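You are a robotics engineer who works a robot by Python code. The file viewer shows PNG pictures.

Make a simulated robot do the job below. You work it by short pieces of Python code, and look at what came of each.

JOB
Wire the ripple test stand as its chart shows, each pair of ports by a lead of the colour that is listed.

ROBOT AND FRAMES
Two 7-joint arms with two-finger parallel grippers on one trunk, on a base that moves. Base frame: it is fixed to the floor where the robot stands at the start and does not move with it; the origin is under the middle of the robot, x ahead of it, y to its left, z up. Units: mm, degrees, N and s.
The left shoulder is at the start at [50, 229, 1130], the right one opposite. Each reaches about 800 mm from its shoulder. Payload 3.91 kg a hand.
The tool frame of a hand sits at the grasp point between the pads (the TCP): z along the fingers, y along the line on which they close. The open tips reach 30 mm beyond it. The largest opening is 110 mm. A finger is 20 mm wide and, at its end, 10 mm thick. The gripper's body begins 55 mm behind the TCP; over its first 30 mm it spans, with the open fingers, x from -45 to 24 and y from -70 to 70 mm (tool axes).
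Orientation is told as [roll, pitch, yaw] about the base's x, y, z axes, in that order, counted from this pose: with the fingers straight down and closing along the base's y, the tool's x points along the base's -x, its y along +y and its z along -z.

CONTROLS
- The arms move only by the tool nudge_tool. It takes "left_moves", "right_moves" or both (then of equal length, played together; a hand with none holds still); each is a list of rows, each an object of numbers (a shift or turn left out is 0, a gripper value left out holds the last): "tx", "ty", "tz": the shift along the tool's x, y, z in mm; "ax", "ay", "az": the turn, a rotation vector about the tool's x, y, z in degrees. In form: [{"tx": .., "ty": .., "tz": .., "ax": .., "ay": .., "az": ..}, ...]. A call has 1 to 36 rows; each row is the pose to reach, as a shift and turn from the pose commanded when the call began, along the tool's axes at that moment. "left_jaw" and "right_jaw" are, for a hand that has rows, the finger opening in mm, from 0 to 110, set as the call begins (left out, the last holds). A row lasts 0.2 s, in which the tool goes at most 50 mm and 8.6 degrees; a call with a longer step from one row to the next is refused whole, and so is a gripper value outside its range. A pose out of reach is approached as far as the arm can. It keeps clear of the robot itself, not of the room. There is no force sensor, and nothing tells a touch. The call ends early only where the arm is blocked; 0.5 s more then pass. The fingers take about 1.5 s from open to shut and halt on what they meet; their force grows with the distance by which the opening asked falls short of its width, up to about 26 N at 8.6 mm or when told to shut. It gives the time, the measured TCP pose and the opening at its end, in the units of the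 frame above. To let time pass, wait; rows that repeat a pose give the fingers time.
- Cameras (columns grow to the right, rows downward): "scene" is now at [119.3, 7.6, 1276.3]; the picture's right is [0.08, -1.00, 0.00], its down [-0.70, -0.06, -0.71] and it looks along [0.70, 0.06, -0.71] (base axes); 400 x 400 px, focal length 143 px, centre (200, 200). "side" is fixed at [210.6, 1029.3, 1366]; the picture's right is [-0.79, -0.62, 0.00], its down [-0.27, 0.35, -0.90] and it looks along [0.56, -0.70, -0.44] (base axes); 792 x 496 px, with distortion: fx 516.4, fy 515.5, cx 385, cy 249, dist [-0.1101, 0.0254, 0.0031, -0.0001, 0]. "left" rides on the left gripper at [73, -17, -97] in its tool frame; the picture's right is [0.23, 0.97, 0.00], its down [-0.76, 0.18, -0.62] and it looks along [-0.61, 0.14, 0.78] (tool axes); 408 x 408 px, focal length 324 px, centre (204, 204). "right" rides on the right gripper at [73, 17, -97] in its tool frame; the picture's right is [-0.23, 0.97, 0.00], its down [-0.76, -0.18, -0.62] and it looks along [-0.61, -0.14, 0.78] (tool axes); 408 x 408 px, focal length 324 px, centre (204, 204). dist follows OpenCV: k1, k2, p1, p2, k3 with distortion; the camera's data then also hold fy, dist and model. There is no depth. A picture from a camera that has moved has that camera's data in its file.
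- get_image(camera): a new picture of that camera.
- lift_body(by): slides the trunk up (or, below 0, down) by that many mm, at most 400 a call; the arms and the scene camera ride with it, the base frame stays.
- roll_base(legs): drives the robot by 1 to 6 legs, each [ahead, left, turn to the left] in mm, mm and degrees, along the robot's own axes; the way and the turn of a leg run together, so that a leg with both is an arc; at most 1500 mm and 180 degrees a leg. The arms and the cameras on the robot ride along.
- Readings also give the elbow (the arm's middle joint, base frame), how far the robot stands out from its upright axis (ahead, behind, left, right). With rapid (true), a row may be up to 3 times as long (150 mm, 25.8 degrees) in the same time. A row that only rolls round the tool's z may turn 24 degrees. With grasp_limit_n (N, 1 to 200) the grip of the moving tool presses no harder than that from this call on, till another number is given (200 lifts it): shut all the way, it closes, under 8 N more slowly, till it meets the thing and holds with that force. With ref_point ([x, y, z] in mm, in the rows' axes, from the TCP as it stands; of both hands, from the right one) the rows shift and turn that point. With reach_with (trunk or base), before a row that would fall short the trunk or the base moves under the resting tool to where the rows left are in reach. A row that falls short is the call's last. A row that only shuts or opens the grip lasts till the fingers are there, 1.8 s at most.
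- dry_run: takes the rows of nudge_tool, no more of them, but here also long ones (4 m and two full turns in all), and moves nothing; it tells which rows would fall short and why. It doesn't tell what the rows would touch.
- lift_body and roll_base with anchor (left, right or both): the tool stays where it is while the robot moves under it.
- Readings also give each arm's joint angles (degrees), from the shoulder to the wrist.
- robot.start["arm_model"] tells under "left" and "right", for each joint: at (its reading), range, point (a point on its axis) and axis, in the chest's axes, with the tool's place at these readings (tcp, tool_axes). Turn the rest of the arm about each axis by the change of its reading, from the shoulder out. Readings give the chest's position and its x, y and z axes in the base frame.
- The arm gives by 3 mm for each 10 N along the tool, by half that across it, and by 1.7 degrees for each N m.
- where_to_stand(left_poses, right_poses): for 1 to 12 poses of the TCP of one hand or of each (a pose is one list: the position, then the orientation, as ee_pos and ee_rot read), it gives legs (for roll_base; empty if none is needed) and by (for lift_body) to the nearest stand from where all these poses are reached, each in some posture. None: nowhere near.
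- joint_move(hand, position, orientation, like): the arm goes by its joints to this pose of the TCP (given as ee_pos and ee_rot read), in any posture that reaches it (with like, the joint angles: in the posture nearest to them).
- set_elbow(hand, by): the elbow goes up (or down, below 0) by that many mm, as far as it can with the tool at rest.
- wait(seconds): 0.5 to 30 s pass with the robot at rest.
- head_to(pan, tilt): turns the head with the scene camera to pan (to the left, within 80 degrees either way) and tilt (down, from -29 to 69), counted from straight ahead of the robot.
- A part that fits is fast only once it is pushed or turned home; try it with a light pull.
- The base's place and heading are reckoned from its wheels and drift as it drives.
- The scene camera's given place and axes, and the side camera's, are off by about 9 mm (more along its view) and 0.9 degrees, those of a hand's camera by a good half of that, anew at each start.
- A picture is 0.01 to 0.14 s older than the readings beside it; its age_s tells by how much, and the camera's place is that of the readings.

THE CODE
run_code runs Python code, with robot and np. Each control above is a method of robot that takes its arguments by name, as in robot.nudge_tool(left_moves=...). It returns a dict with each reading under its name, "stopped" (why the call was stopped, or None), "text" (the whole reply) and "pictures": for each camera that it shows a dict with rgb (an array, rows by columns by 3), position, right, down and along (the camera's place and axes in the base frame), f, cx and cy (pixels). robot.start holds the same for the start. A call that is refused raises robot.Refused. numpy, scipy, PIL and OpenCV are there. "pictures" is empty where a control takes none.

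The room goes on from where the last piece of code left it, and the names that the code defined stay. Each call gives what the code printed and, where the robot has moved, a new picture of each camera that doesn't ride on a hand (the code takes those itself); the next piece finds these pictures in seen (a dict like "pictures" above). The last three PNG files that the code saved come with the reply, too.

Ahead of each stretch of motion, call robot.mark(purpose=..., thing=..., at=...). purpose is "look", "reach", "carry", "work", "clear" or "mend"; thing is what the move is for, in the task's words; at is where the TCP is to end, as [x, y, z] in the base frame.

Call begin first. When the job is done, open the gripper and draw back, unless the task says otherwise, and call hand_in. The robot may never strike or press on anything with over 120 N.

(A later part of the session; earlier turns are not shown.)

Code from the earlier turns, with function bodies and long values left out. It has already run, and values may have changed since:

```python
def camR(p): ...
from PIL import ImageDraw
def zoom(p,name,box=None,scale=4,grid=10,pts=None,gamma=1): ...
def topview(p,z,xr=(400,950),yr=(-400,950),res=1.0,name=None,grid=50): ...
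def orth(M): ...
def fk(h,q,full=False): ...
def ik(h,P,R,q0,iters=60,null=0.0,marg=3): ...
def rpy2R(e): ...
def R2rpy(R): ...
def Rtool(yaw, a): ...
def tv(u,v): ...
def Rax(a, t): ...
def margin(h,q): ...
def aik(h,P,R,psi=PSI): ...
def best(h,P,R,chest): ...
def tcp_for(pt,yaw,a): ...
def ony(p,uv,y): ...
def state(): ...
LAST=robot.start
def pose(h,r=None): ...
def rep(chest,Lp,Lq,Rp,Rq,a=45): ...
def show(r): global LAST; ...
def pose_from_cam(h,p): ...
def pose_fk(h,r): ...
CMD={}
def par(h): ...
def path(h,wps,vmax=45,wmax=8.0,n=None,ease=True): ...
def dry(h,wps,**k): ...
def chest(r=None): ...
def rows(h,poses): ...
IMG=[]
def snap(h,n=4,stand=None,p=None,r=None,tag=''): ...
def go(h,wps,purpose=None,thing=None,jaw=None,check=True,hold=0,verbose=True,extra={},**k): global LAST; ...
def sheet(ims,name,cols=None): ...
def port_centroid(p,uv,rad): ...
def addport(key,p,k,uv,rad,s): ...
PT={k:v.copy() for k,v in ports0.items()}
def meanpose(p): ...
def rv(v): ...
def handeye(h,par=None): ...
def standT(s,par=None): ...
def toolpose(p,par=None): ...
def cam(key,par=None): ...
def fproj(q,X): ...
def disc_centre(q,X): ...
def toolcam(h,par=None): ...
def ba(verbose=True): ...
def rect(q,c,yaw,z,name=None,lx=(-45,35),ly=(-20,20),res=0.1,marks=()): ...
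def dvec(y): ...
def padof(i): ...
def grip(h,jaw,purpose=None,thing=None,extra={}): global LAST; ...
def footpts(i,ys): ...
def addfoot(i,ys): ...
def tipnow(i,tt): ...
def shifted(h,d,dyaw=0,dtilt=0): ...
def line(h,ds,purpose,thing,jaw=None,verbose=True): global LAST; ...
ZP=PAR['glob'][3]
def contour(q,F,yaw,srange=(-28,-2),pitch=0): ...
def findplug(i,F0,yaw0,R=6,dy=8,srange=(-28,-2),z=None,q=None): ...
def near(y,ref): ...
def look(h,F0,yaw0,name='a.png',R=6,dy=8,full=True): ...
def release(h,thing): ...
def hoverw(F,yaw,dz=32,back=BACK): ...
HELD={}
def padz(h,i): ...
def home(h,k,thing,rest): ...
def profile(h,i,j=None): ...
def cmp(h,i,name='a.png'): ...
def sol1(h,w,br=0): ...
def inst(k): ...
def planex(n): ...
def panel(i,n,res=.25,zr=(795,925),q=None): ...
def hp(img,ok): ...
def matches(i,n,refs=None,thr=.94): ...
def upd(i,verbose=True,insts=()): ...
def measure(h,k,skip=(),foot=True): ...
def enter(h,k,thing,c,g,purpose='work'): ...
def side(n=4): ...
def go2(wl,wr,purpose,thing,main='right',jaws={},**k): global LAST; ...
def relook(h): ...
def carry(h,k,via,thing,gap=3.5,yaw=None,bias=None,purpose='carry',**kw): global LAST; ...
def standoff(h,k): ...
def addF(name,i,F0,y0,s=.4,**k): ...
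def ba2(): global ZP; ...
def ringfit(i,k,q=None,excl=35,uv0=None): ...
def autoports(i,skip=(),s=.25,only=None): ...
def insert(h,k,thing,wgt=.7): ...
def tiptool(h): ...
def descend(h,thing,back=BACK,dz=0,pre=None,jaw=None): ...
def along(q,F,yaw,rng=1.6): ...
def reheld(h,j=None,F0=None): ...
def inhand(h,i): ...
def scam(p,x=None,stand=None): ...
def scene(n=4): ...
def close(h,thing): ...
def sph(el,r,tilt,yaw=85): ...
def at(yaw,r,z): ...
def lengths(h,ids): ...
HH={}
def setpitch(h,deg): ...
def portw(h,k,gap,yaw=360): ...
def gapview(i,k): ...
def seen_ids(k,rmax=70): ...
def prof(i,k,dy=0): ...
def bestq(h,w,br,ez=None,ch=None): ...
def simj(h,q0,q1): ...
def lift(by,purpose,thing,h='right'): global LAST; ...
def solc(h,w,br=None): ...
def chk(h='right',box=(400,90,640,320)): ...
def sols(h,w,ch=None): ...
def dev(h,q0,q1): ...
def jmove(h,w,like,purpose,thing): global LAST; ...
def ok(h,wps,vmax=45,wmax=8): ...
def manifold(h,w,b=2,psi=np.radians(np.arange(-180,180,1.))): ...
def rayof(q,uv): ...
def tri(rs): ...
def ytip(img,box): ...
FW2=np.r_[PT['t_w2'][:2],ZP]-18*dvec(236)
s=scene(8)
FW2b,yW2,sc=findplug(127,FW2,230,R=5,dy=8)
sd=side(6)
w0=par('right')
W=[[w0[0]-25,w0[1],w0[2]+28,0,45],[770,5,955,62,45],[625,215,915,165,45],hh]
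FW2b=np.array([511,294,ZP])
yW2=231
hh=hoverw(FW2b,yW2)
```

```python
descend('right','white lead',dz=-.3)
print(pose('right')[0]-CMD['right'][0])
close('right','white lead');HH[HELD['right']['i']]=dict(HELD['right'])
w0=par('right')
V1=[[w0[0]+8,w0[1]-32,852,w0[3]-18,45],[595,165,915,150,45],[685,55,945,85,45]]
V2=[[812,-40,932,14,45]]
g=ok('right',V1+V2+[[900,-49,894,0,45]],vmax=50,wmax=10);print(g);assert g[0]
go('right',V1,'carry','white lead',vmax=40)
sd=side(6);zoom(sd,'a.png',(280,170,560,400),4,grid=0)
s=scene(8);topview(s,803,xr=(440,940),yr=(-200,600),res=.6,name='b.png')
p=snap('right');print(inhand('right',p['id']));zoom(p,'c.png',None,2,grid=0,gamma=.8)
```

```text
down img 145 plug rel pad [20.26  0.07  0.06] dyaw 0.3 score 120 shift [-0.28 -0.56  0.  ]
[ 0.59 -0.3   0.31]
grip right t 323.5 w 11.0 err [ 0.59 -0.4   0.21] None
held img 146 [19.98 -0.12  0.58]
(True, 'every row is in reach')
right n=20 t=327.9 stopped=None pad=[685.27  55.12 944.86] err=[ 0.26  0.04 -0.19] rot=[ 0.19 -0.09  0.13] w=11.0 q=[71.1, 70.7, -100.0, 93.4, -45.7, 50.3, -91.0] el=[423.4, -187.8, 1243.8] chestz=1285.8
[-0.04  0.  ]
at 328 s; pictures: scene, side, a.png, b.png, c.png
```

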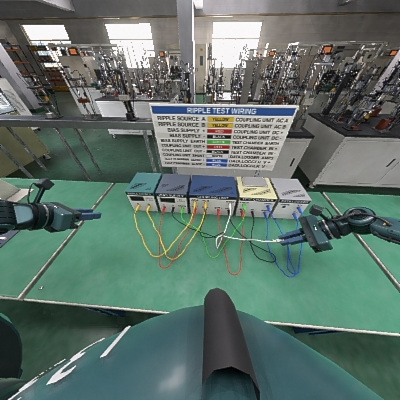

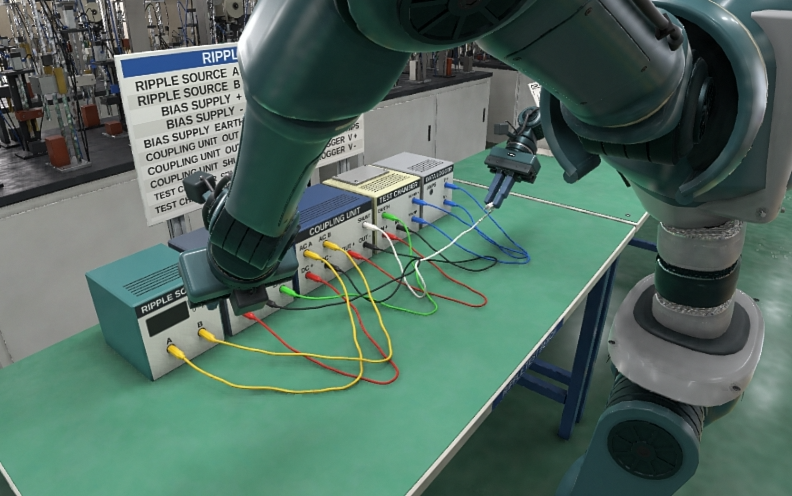

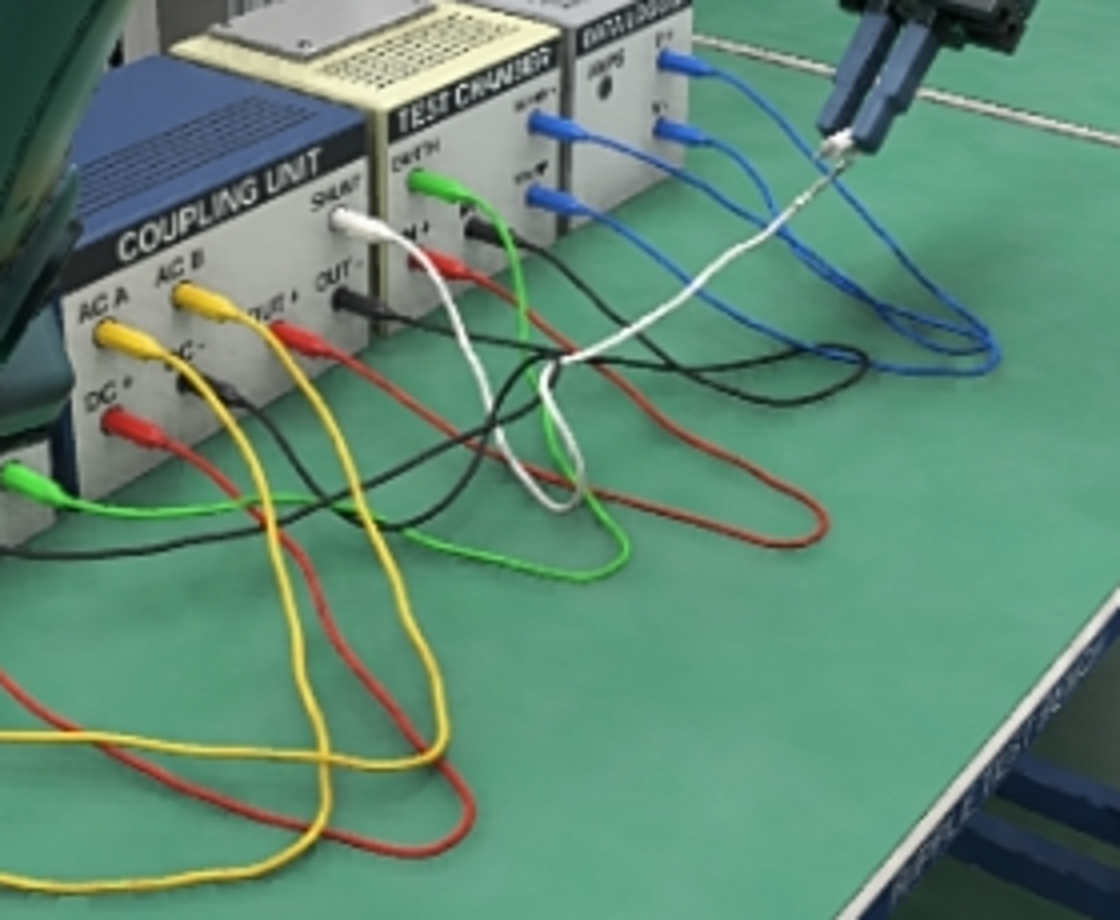

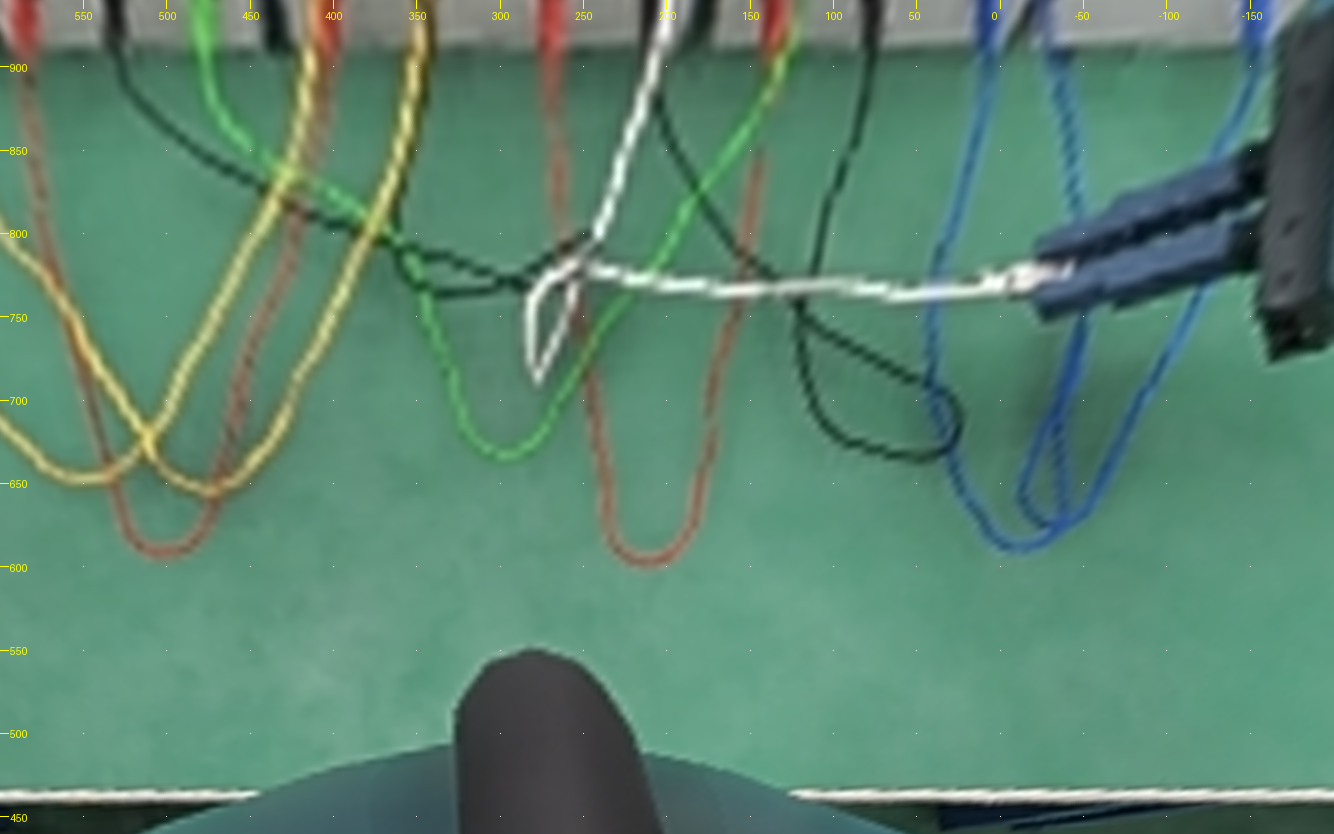

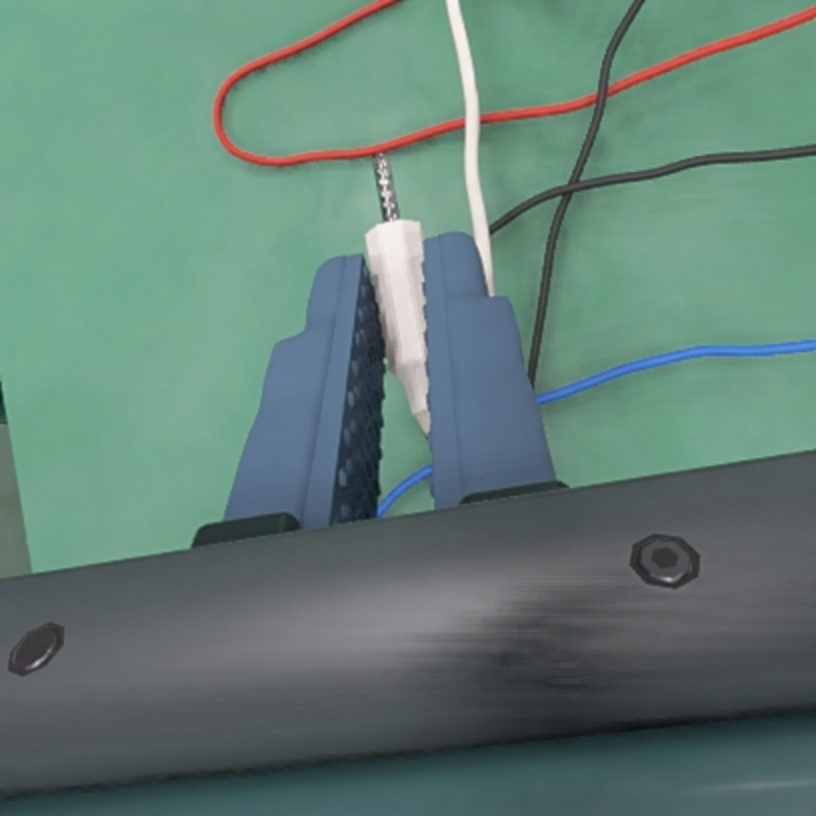

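```python
sd=side(16);zoom(sd,'a.png',(360,235,450,325),12,grid=0,gamma=.8)
s=scene(16);zoom(s,'b.png',(175,205,255,265),14,grid=0,gamma=.8)
H=tri([rayof(sd,(420,259.5)),rayof(s,tuple(np.ravel(fproj(s,np.array([790,250,803.])))))]);print('hook',H)
T={k:PT[k]-[40,0,0] for k in('SH','AM','BM','DCM')}
for Hh in(H,np.array([760,280,812]),np.array([740,240,812])):
    print(Hh,'white needs',sum(np.linalg.norm(Hh-T[k]) for k in('SH','AM')).round(),'black needs',sum(np.linalg.norm(Hh-T[k]) for k in('BM','DCM')).round())
```

```text
hook [736.66 260.24 881.04]
[736.66 260.24 881.04] white needs 483.0 black needs 462.0
[760 280 812] white needs 511.0 black needs 403.0
[740 240 812] white needs 488.0 black needs 486.0
at 328 s; pictures: a.png, b.png
```

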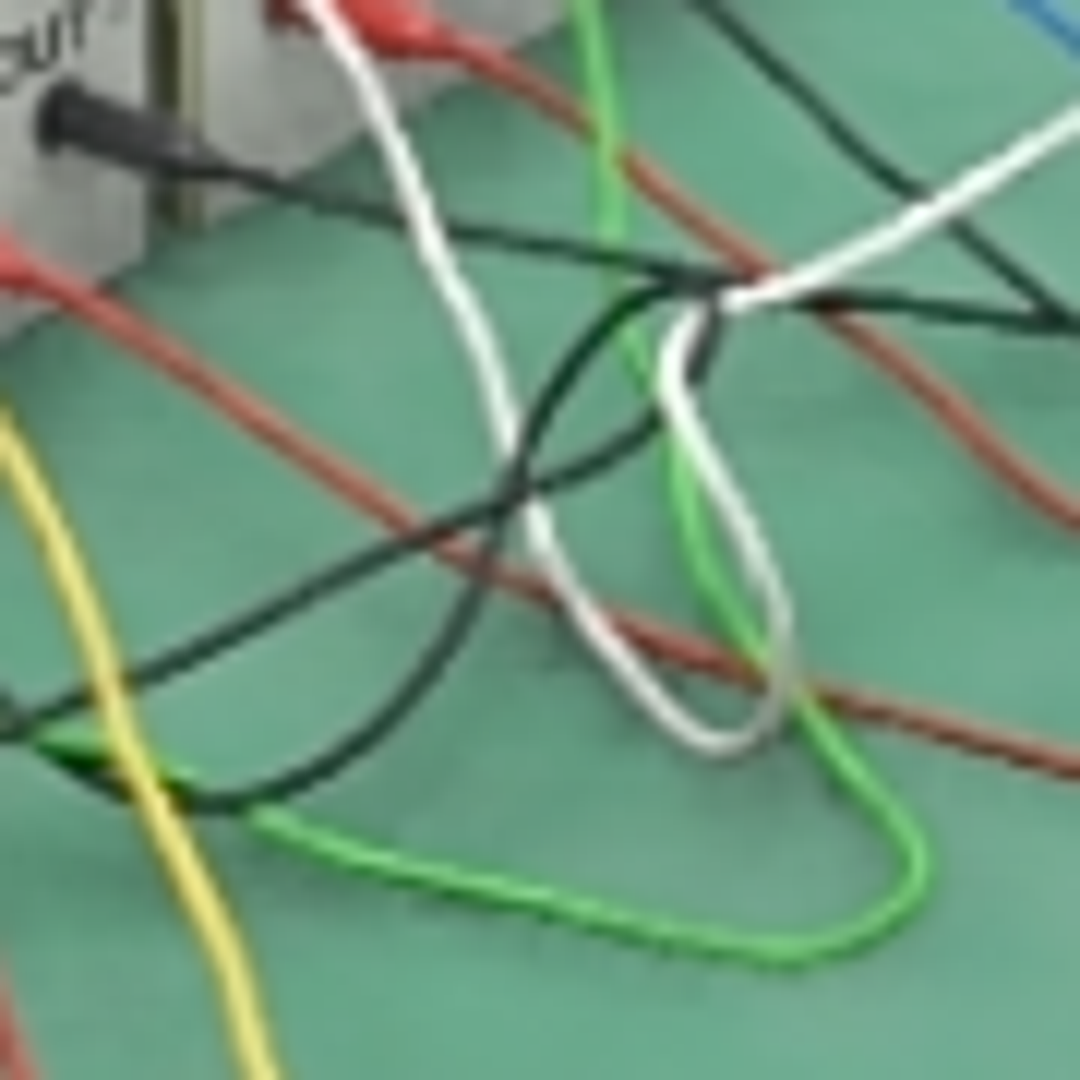

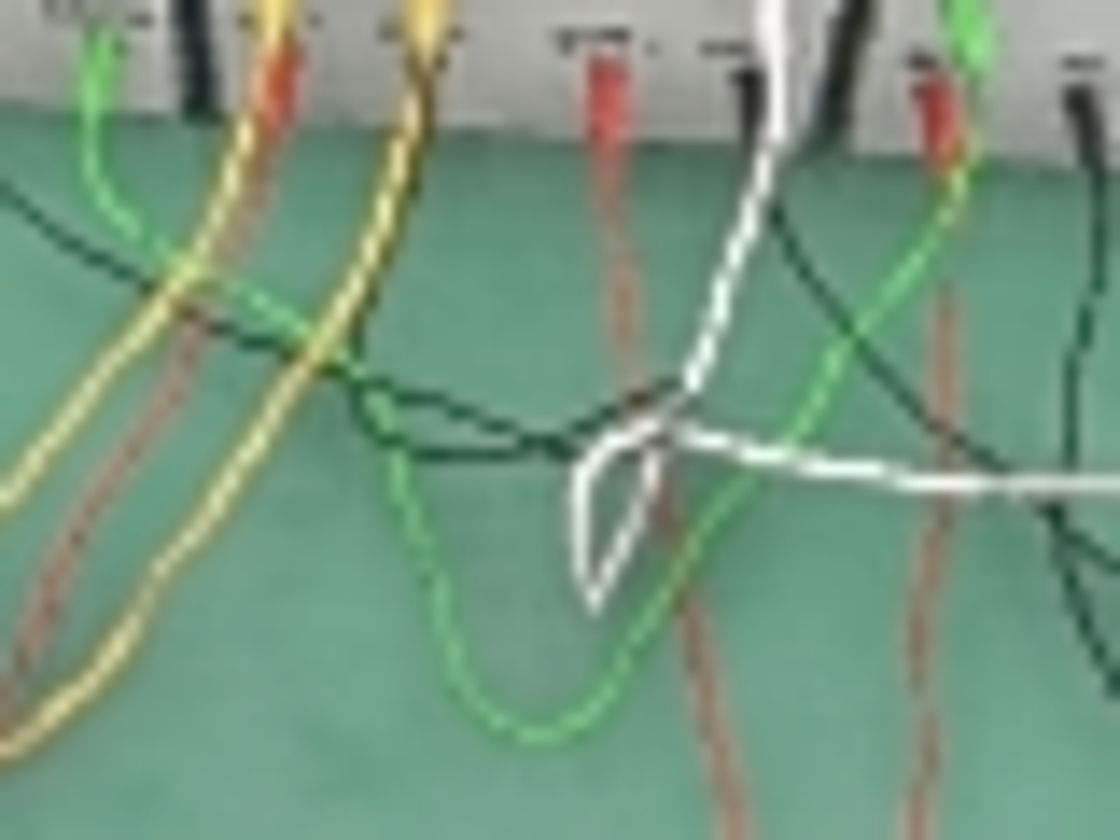

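```python
carry('right','AM',[[740,15,985,46,45],[818,-43,936,8,45]],'white lead',gap=5,bias=np.array([.6,.1]),vmax=32)
sd=side(6);zoom(sd,'b.png',(250,170,540,400),4,grid=0)
```

```text
right n=17 t=331.6 stopped=None w=11.0 q=[65.9, 55.9, -98.1, 79.5, -145.9, 25.8, 63.1] el=[481.6, -151.9, 1204.7]
img 148 AM[-0.57 -0.48]
foot 148 [0.71 0.62]
upd 148 [-0.34 -0.21  0.09  0.    0.02 -0.01] sd [0.38 0.16 0.63] n 0 rms 0.26
port-tip [ 3.81 -0.27  0.27] dev [ 1.19  0.87 -0.17] axis yaw,pitch [ 0.16 -0.08] chestz 1284.9
in-hand shift [-0.31  0.  ]
at 332 s; pictures: scene, side, a.png, b.png
```

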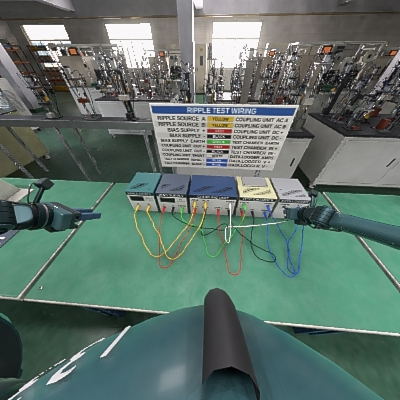

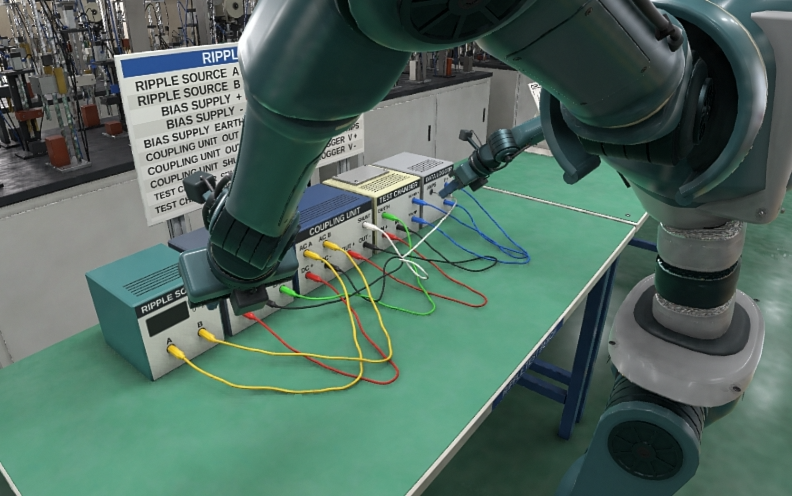

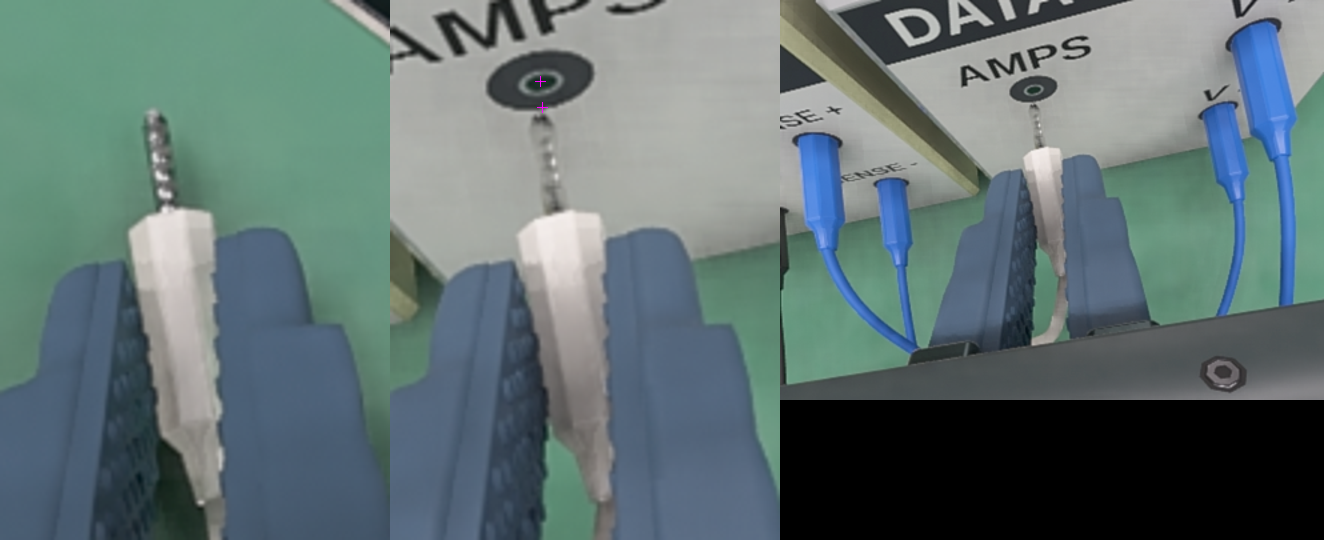

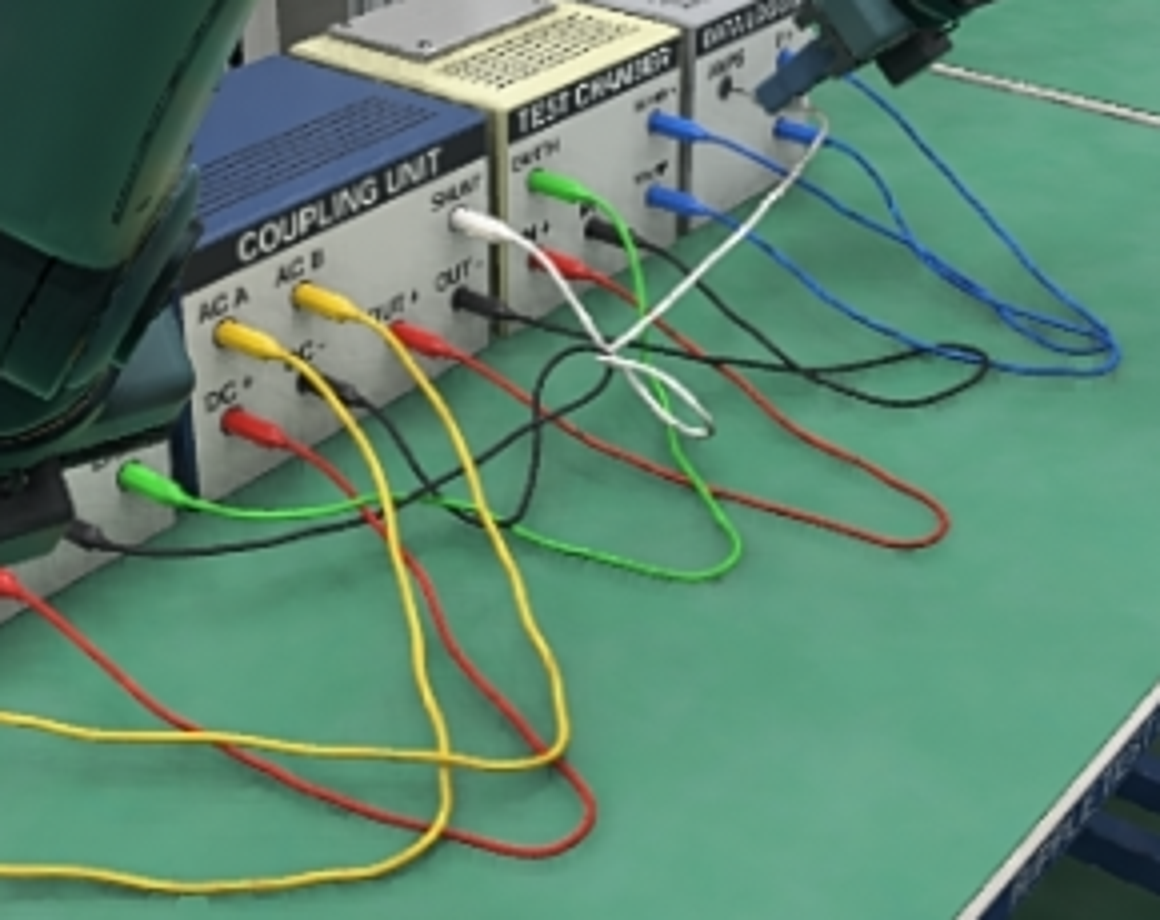

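```python
d=insert('right','AM','white lead')
i=len(IMG)-1
sheet([gapview(i,'AM'),gapview(131,'SH'),gapview(i,'VP'),gapview(i,'SP')],'a.png')
zoom(IMG[i],'c.png',(0,0,408,300),3,grid=0,gamma=.8)
```

```text
correction [-0.16  0.22]
right line t=332.7 stopped=None pad=[880.81 -50.45 893.06] err=[ 0.22 -0.29 -0.99] rot=[0.07 0.2  0.07] w=11.0
img 149
foot 149 [0.07 0.04]
upd 149 [-0.13  0.12 -0.03 -0.   -0.01  0.01] sd [0.3  0.34 0.69] n 1 rms 0.19
port-tip [-5.39  0.79  0.13] dev [ 0.58 -0.03 -0.25] axis yaw,pitch [ 0.12 -0.21] chestz 1284.9
in-hand shift [-0.31  0.  ]
right line t=334.4 stopped=None pad=[894.01 -50.65 894.46] err=[ 1.62 -0.49  0.41] rot=[0.07 0.2  0.07] w=11.0
img 150
foot 150 [-1.24 -1.25]
upd 150 [ 0.72  0.23  0.24  0.   -0.01  0.01] sd [0.27 0.35 0.73] n 1 rms 0.14
port-tip [-19.31   0.38   0.23] dev [ 2.71  0.38 -0.35] axis yaw,pitch [ 0.08 -0.18] chestz 1284.6
in-hand shift [-0.43  0.  ] depth 18.88
at 334 s; pictures: scene, side, b.png, a.png, c.png
```

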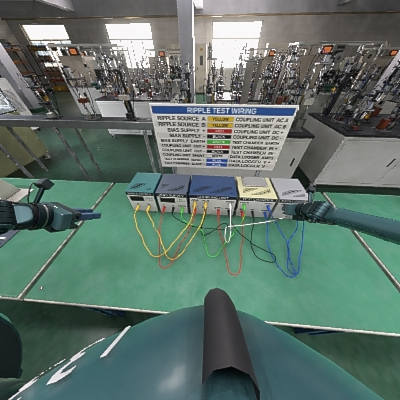

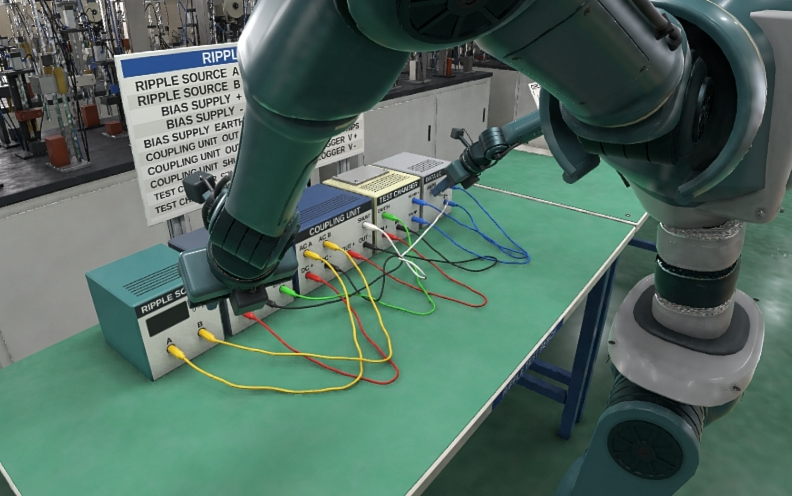

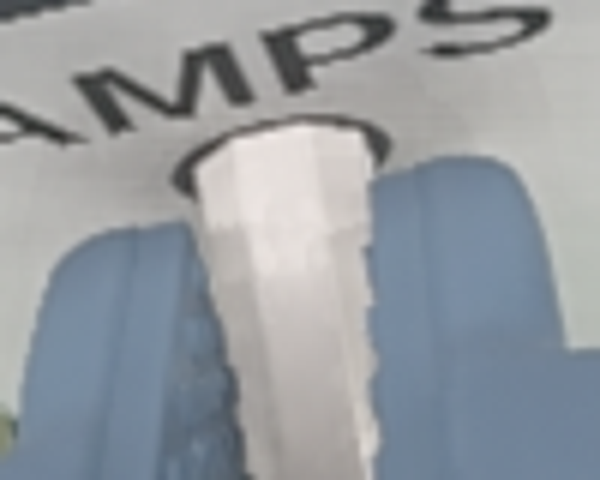

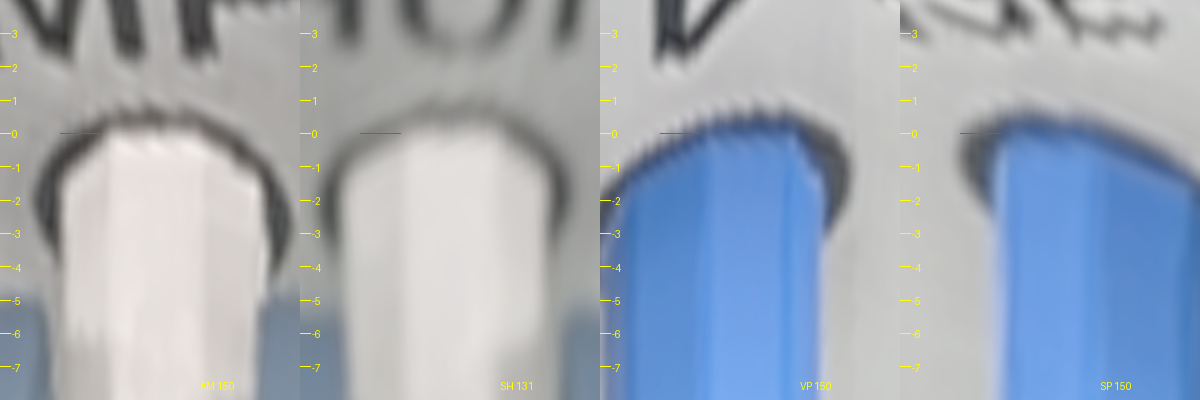

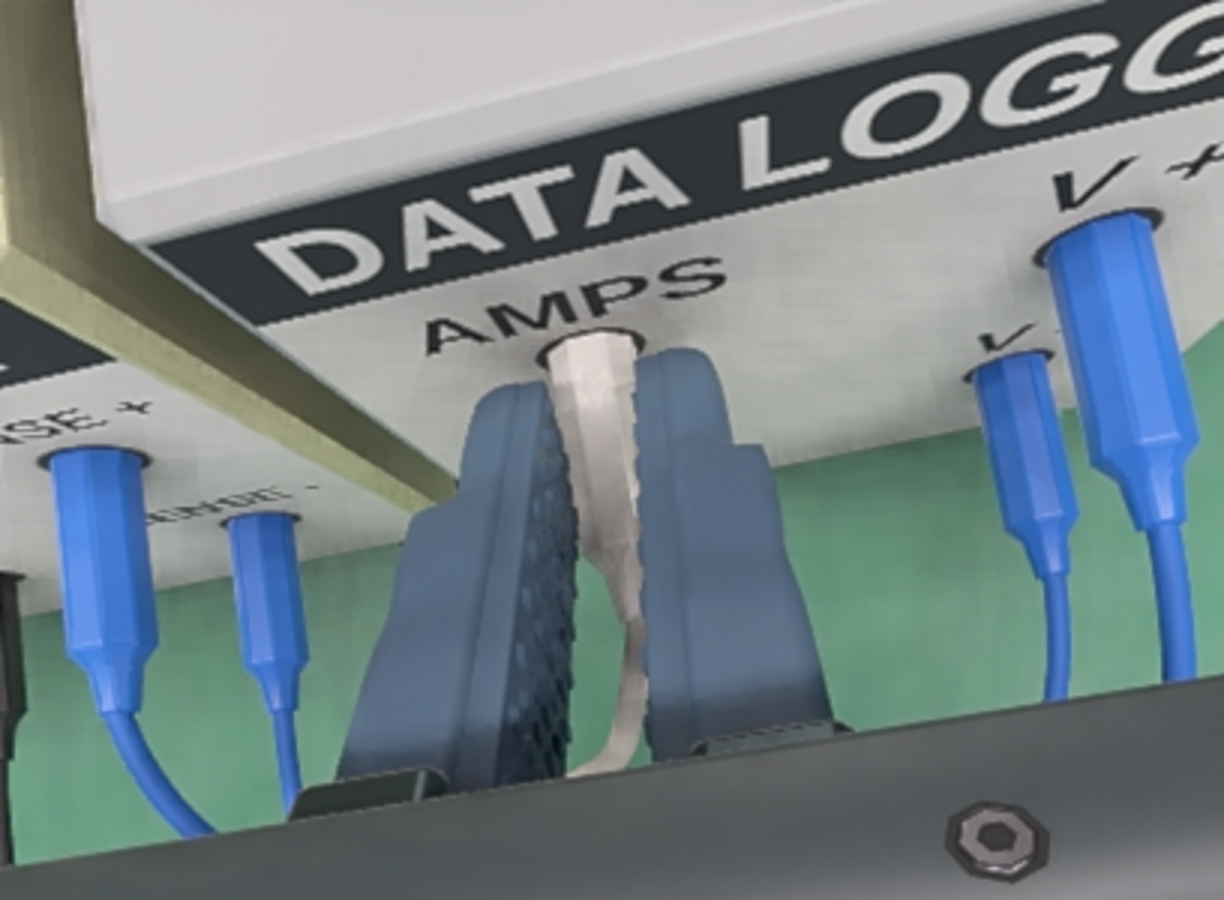

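```python
release('right','white lead')
w0=par('right')
go('right',[[w0[0]-25,w0[1],w0[2]+30,0,45],[740,-110,1010,18,50]],'clear','white lead')
pr=snap('right',n=8);pl=snap('left',n=8)
sheet([zoom(pl,None,(0,0,408,300),2,grid=0,gamma=.8),zoom(pr,None,(0,0,408,300),2,grid=0,gamma=.8)],'a.png')
sd=side(12);zoom(sd,'b.png',(140,150,540,400),4,grid=0)
s=scene(12);zoom(s,'c.png',(120,95,325,285),7,grid=0)
```

```text
grip right t 335.1 w 32.0 err [ 1.82 -0.89  0.71] None
right n=7 t=337.1 stopped=None pad=[ 741.56 -110.85 1009.02] err=[ 1.5  -0.9  -1.03] rot=[ 0.06 -0.19  0.1 ] w=32.0 q=[77.3, 92.1, -102.4, 106.0, -88.3, 15.7, -10.2] el=[316.9, -213.3, 1279.7] chestz=1285.4
at 337 s; pictures: scene, side, a.png, b.png, c.png
```

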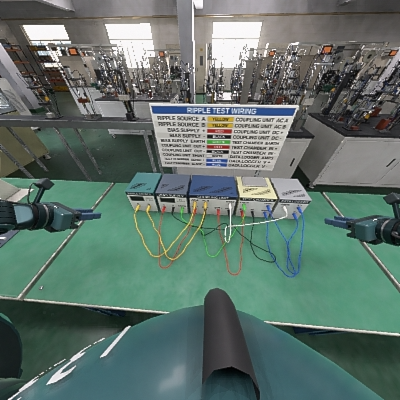

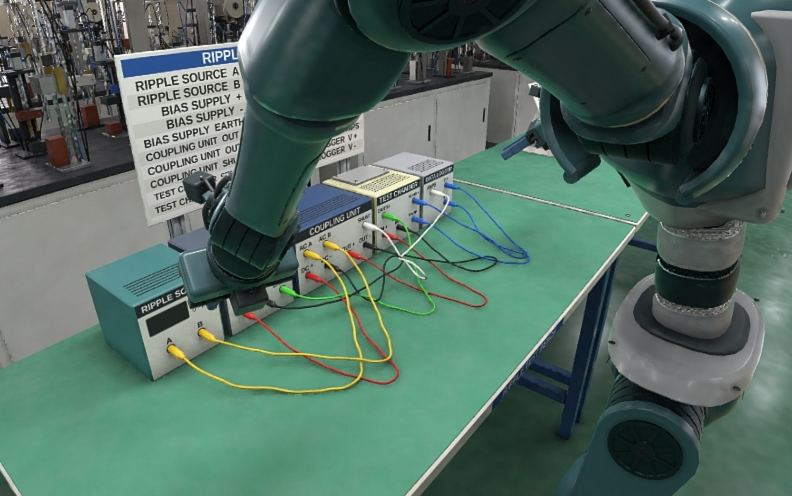

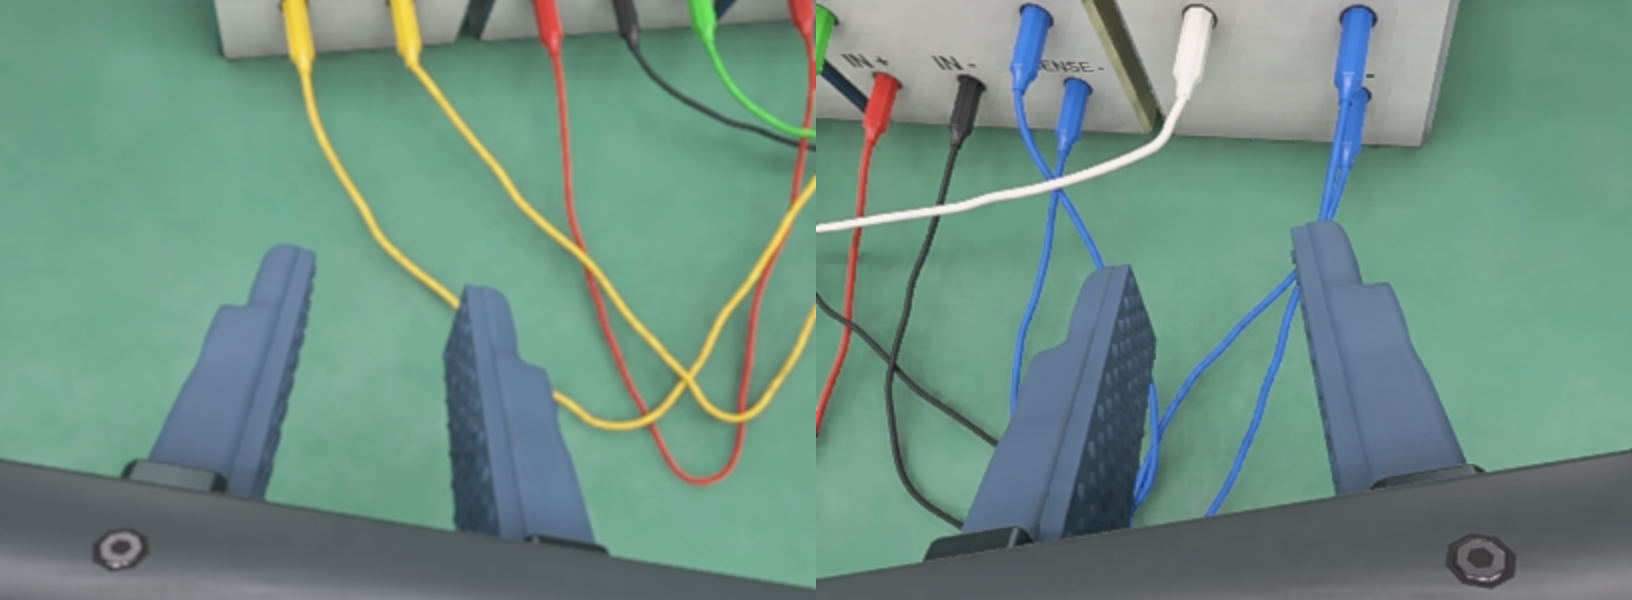

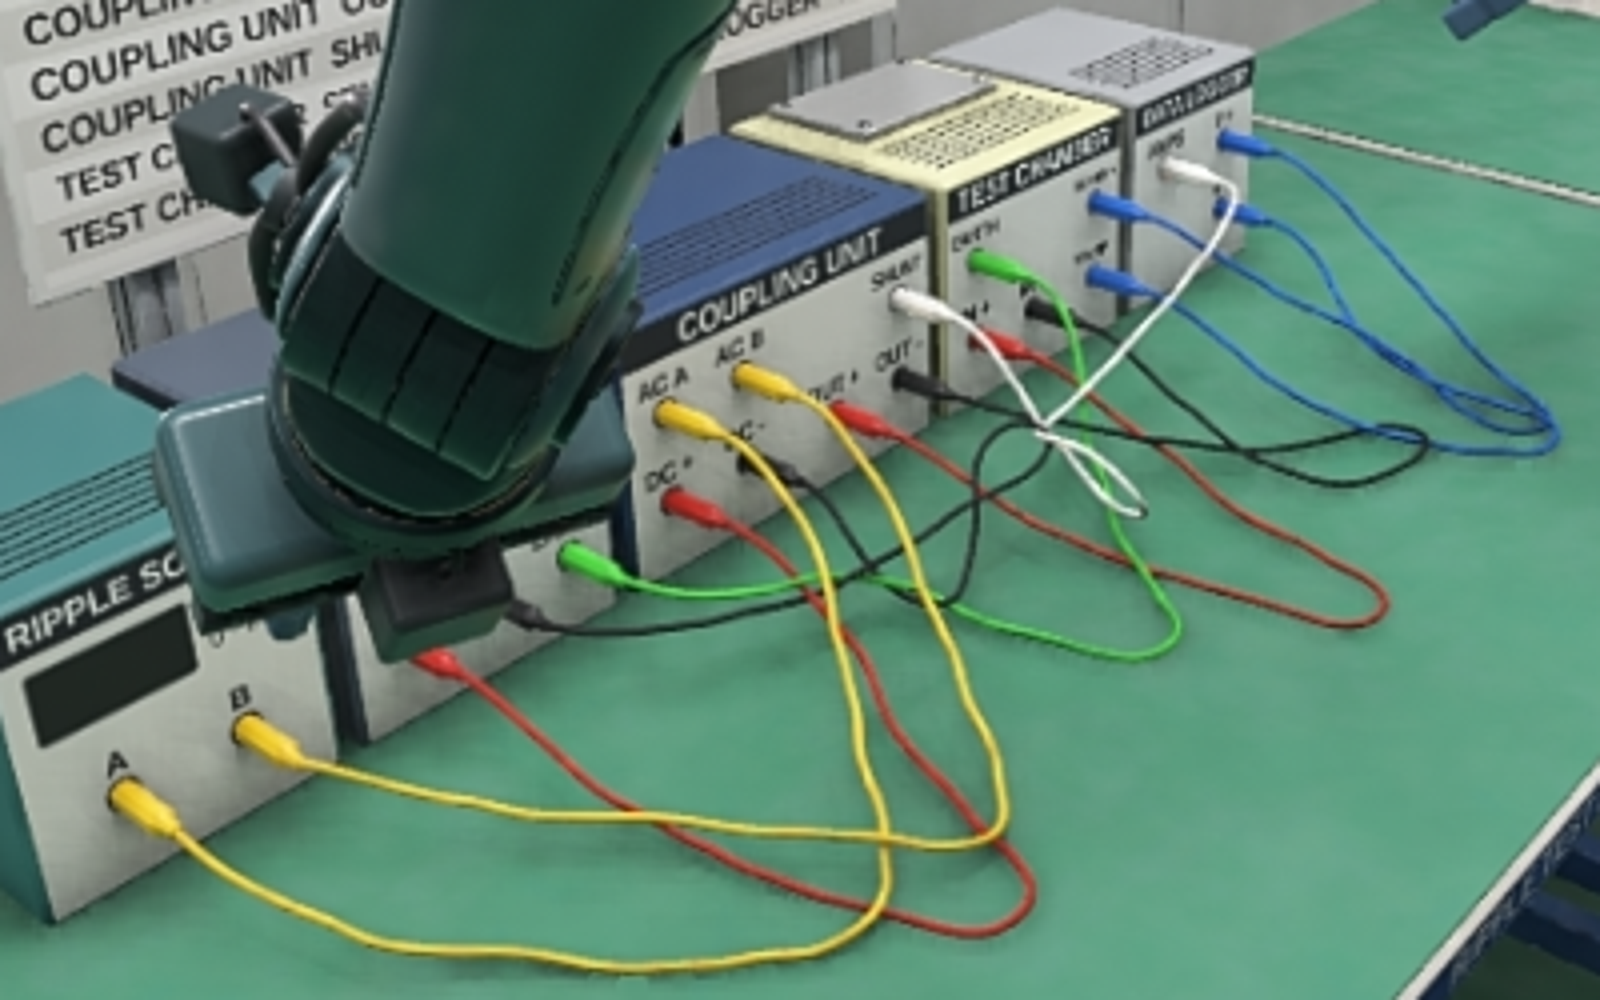

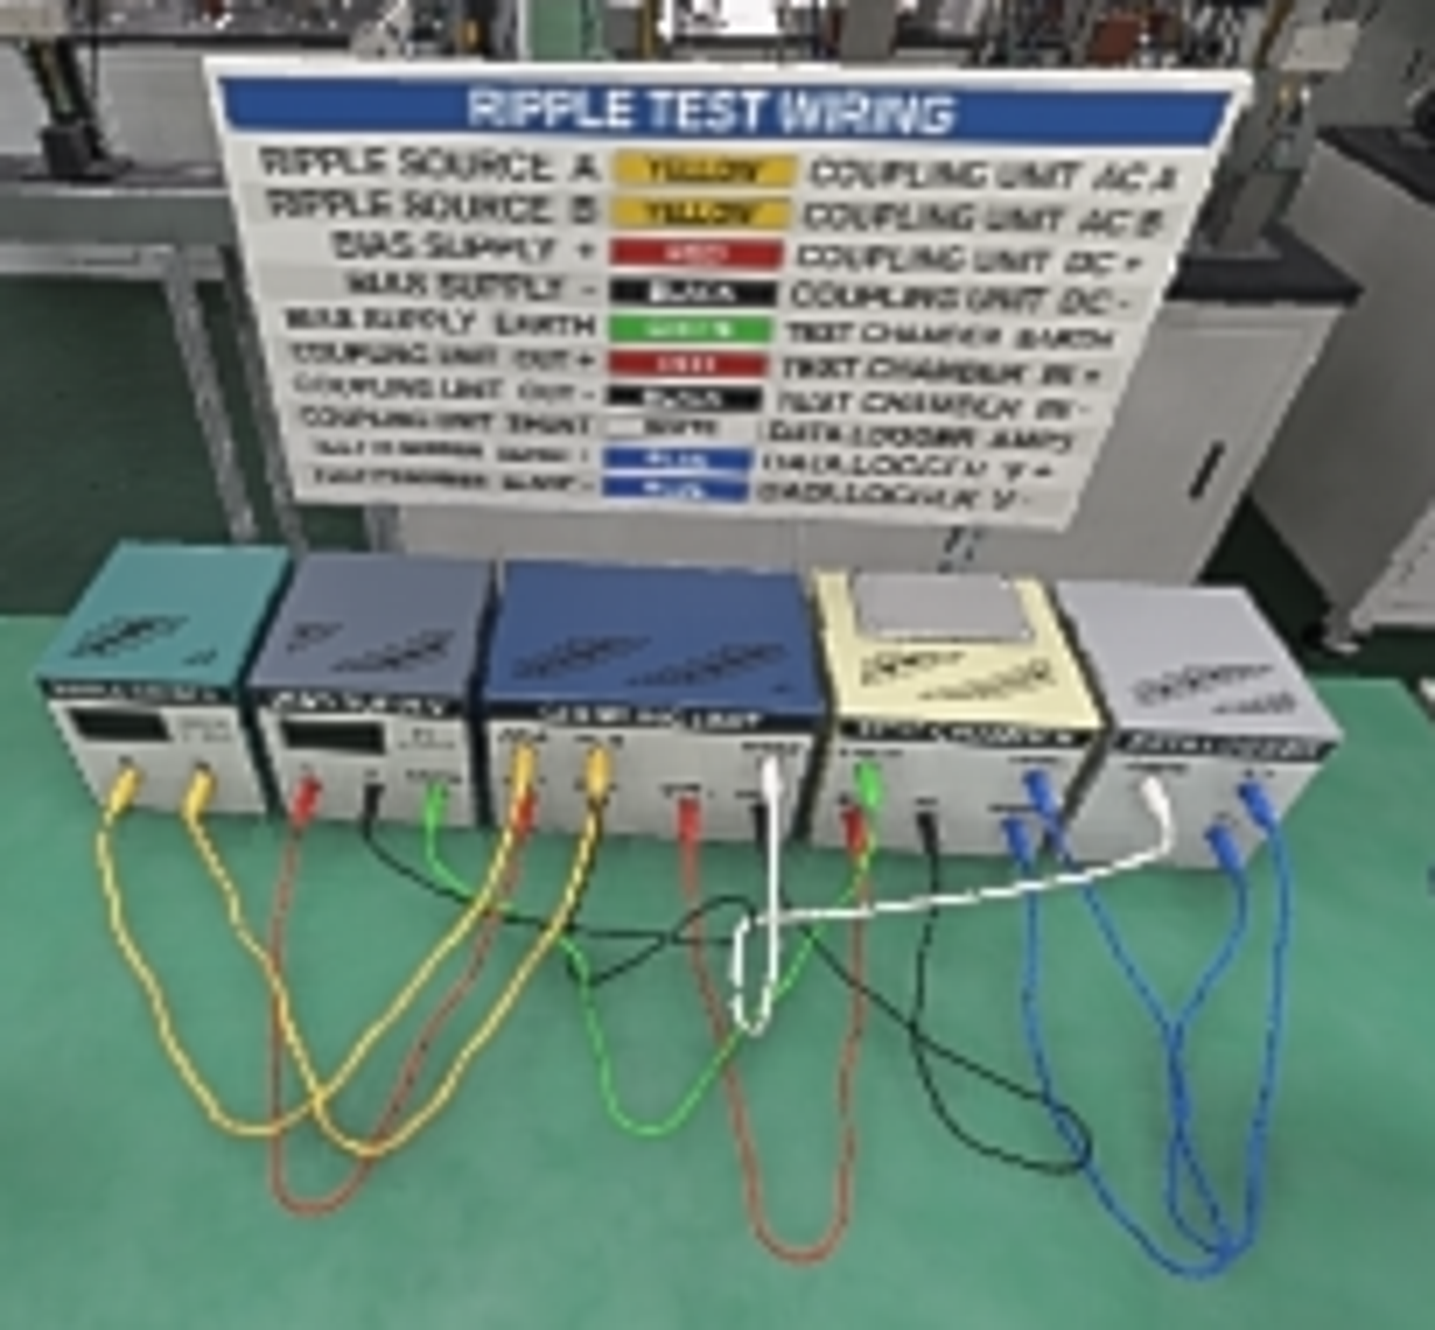

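```python
def seat(q,k,lab):
    im=rect(q,PT[k],0,PT[k][2],None,lx=(-58,14),ly=(-14,14),res=.2,marks=(0,-40));ImageDraw.Draw(im).text((45,345),k+' '+lab,fill=(255,255,255));return im
ql,qr=cam(pl['id']),cam(pr['id'])
sheet([seat(ql,k,'L') for k in('RA','RB','BP','BM','BE')]+[seat(qr,k,'R') for k in('IP','IM','SM','SP','AM','VP')],'a.png')
sheet([seat(sd,k,'S') for k in('BM','BE','DCP','DCM','ACA','ACB','OP','OM','SH','TE','VM')],'b.png')
u=np.ravel(fproj(sd,PT['DCM']-[20,0,0]));zoom(sd,'c.png',(u[0]-35,u[1]-25,u[0]+35,u[1]+25),14,grid=0,gamma=.6,pts=[fproj(sd,PT[k]-[d,0,0]) for k in('DCM','DCP','ACA','ACB') for d in(0,40)])
```

```text
at 337 s; pictures: a.png, b.png, c.png
```

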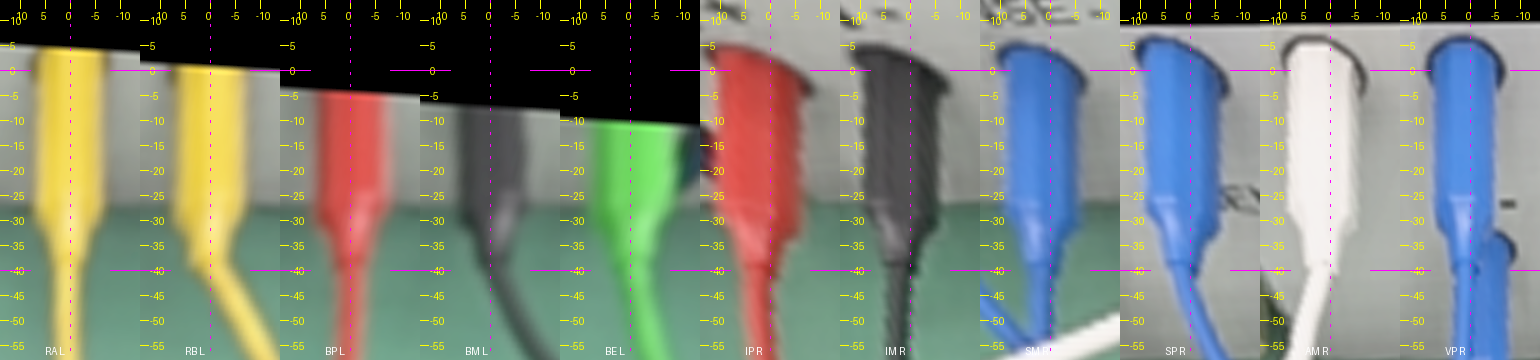

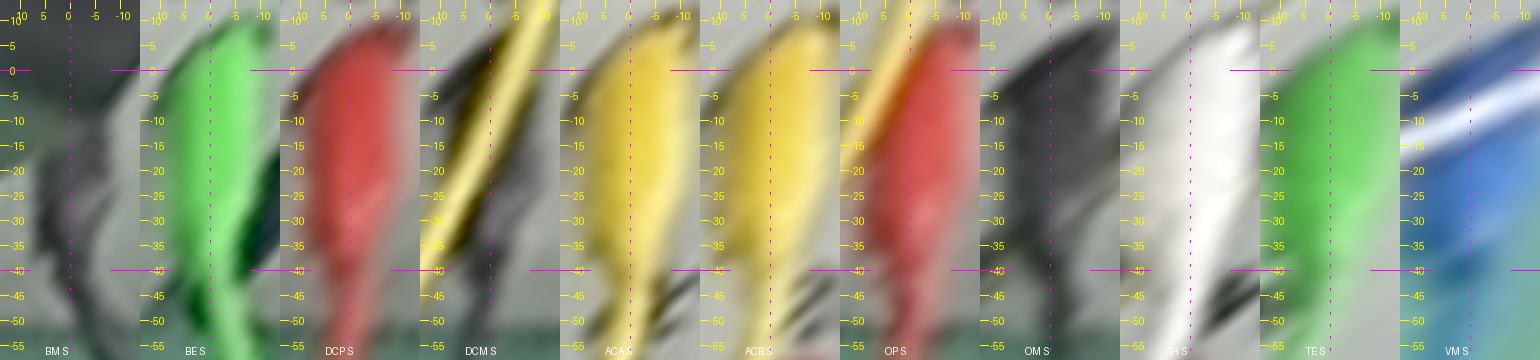

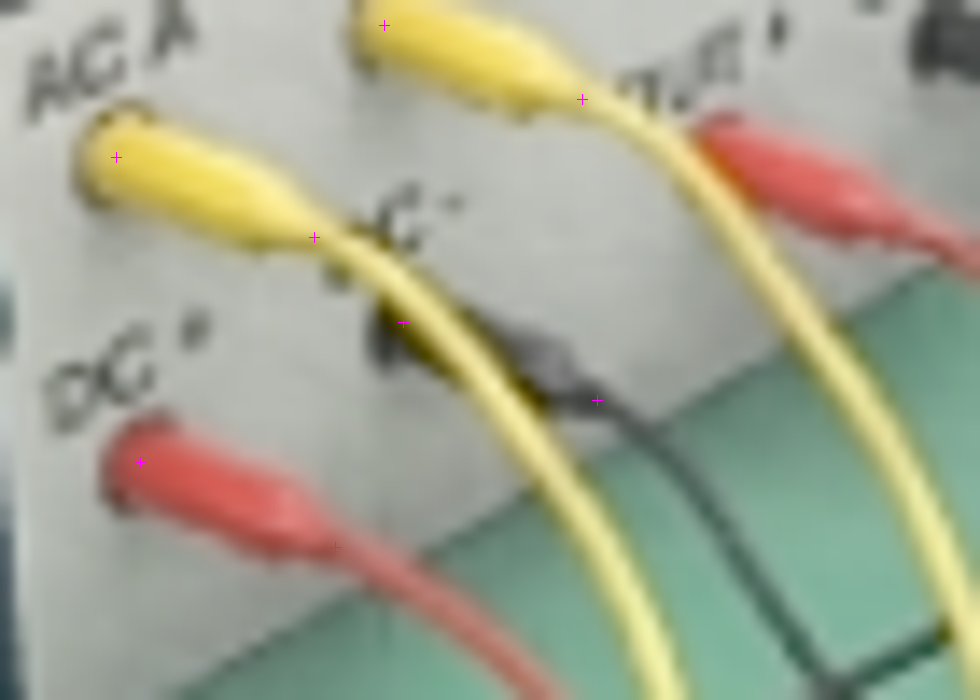

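Request:
hand_in()

```text
Handed in.
```

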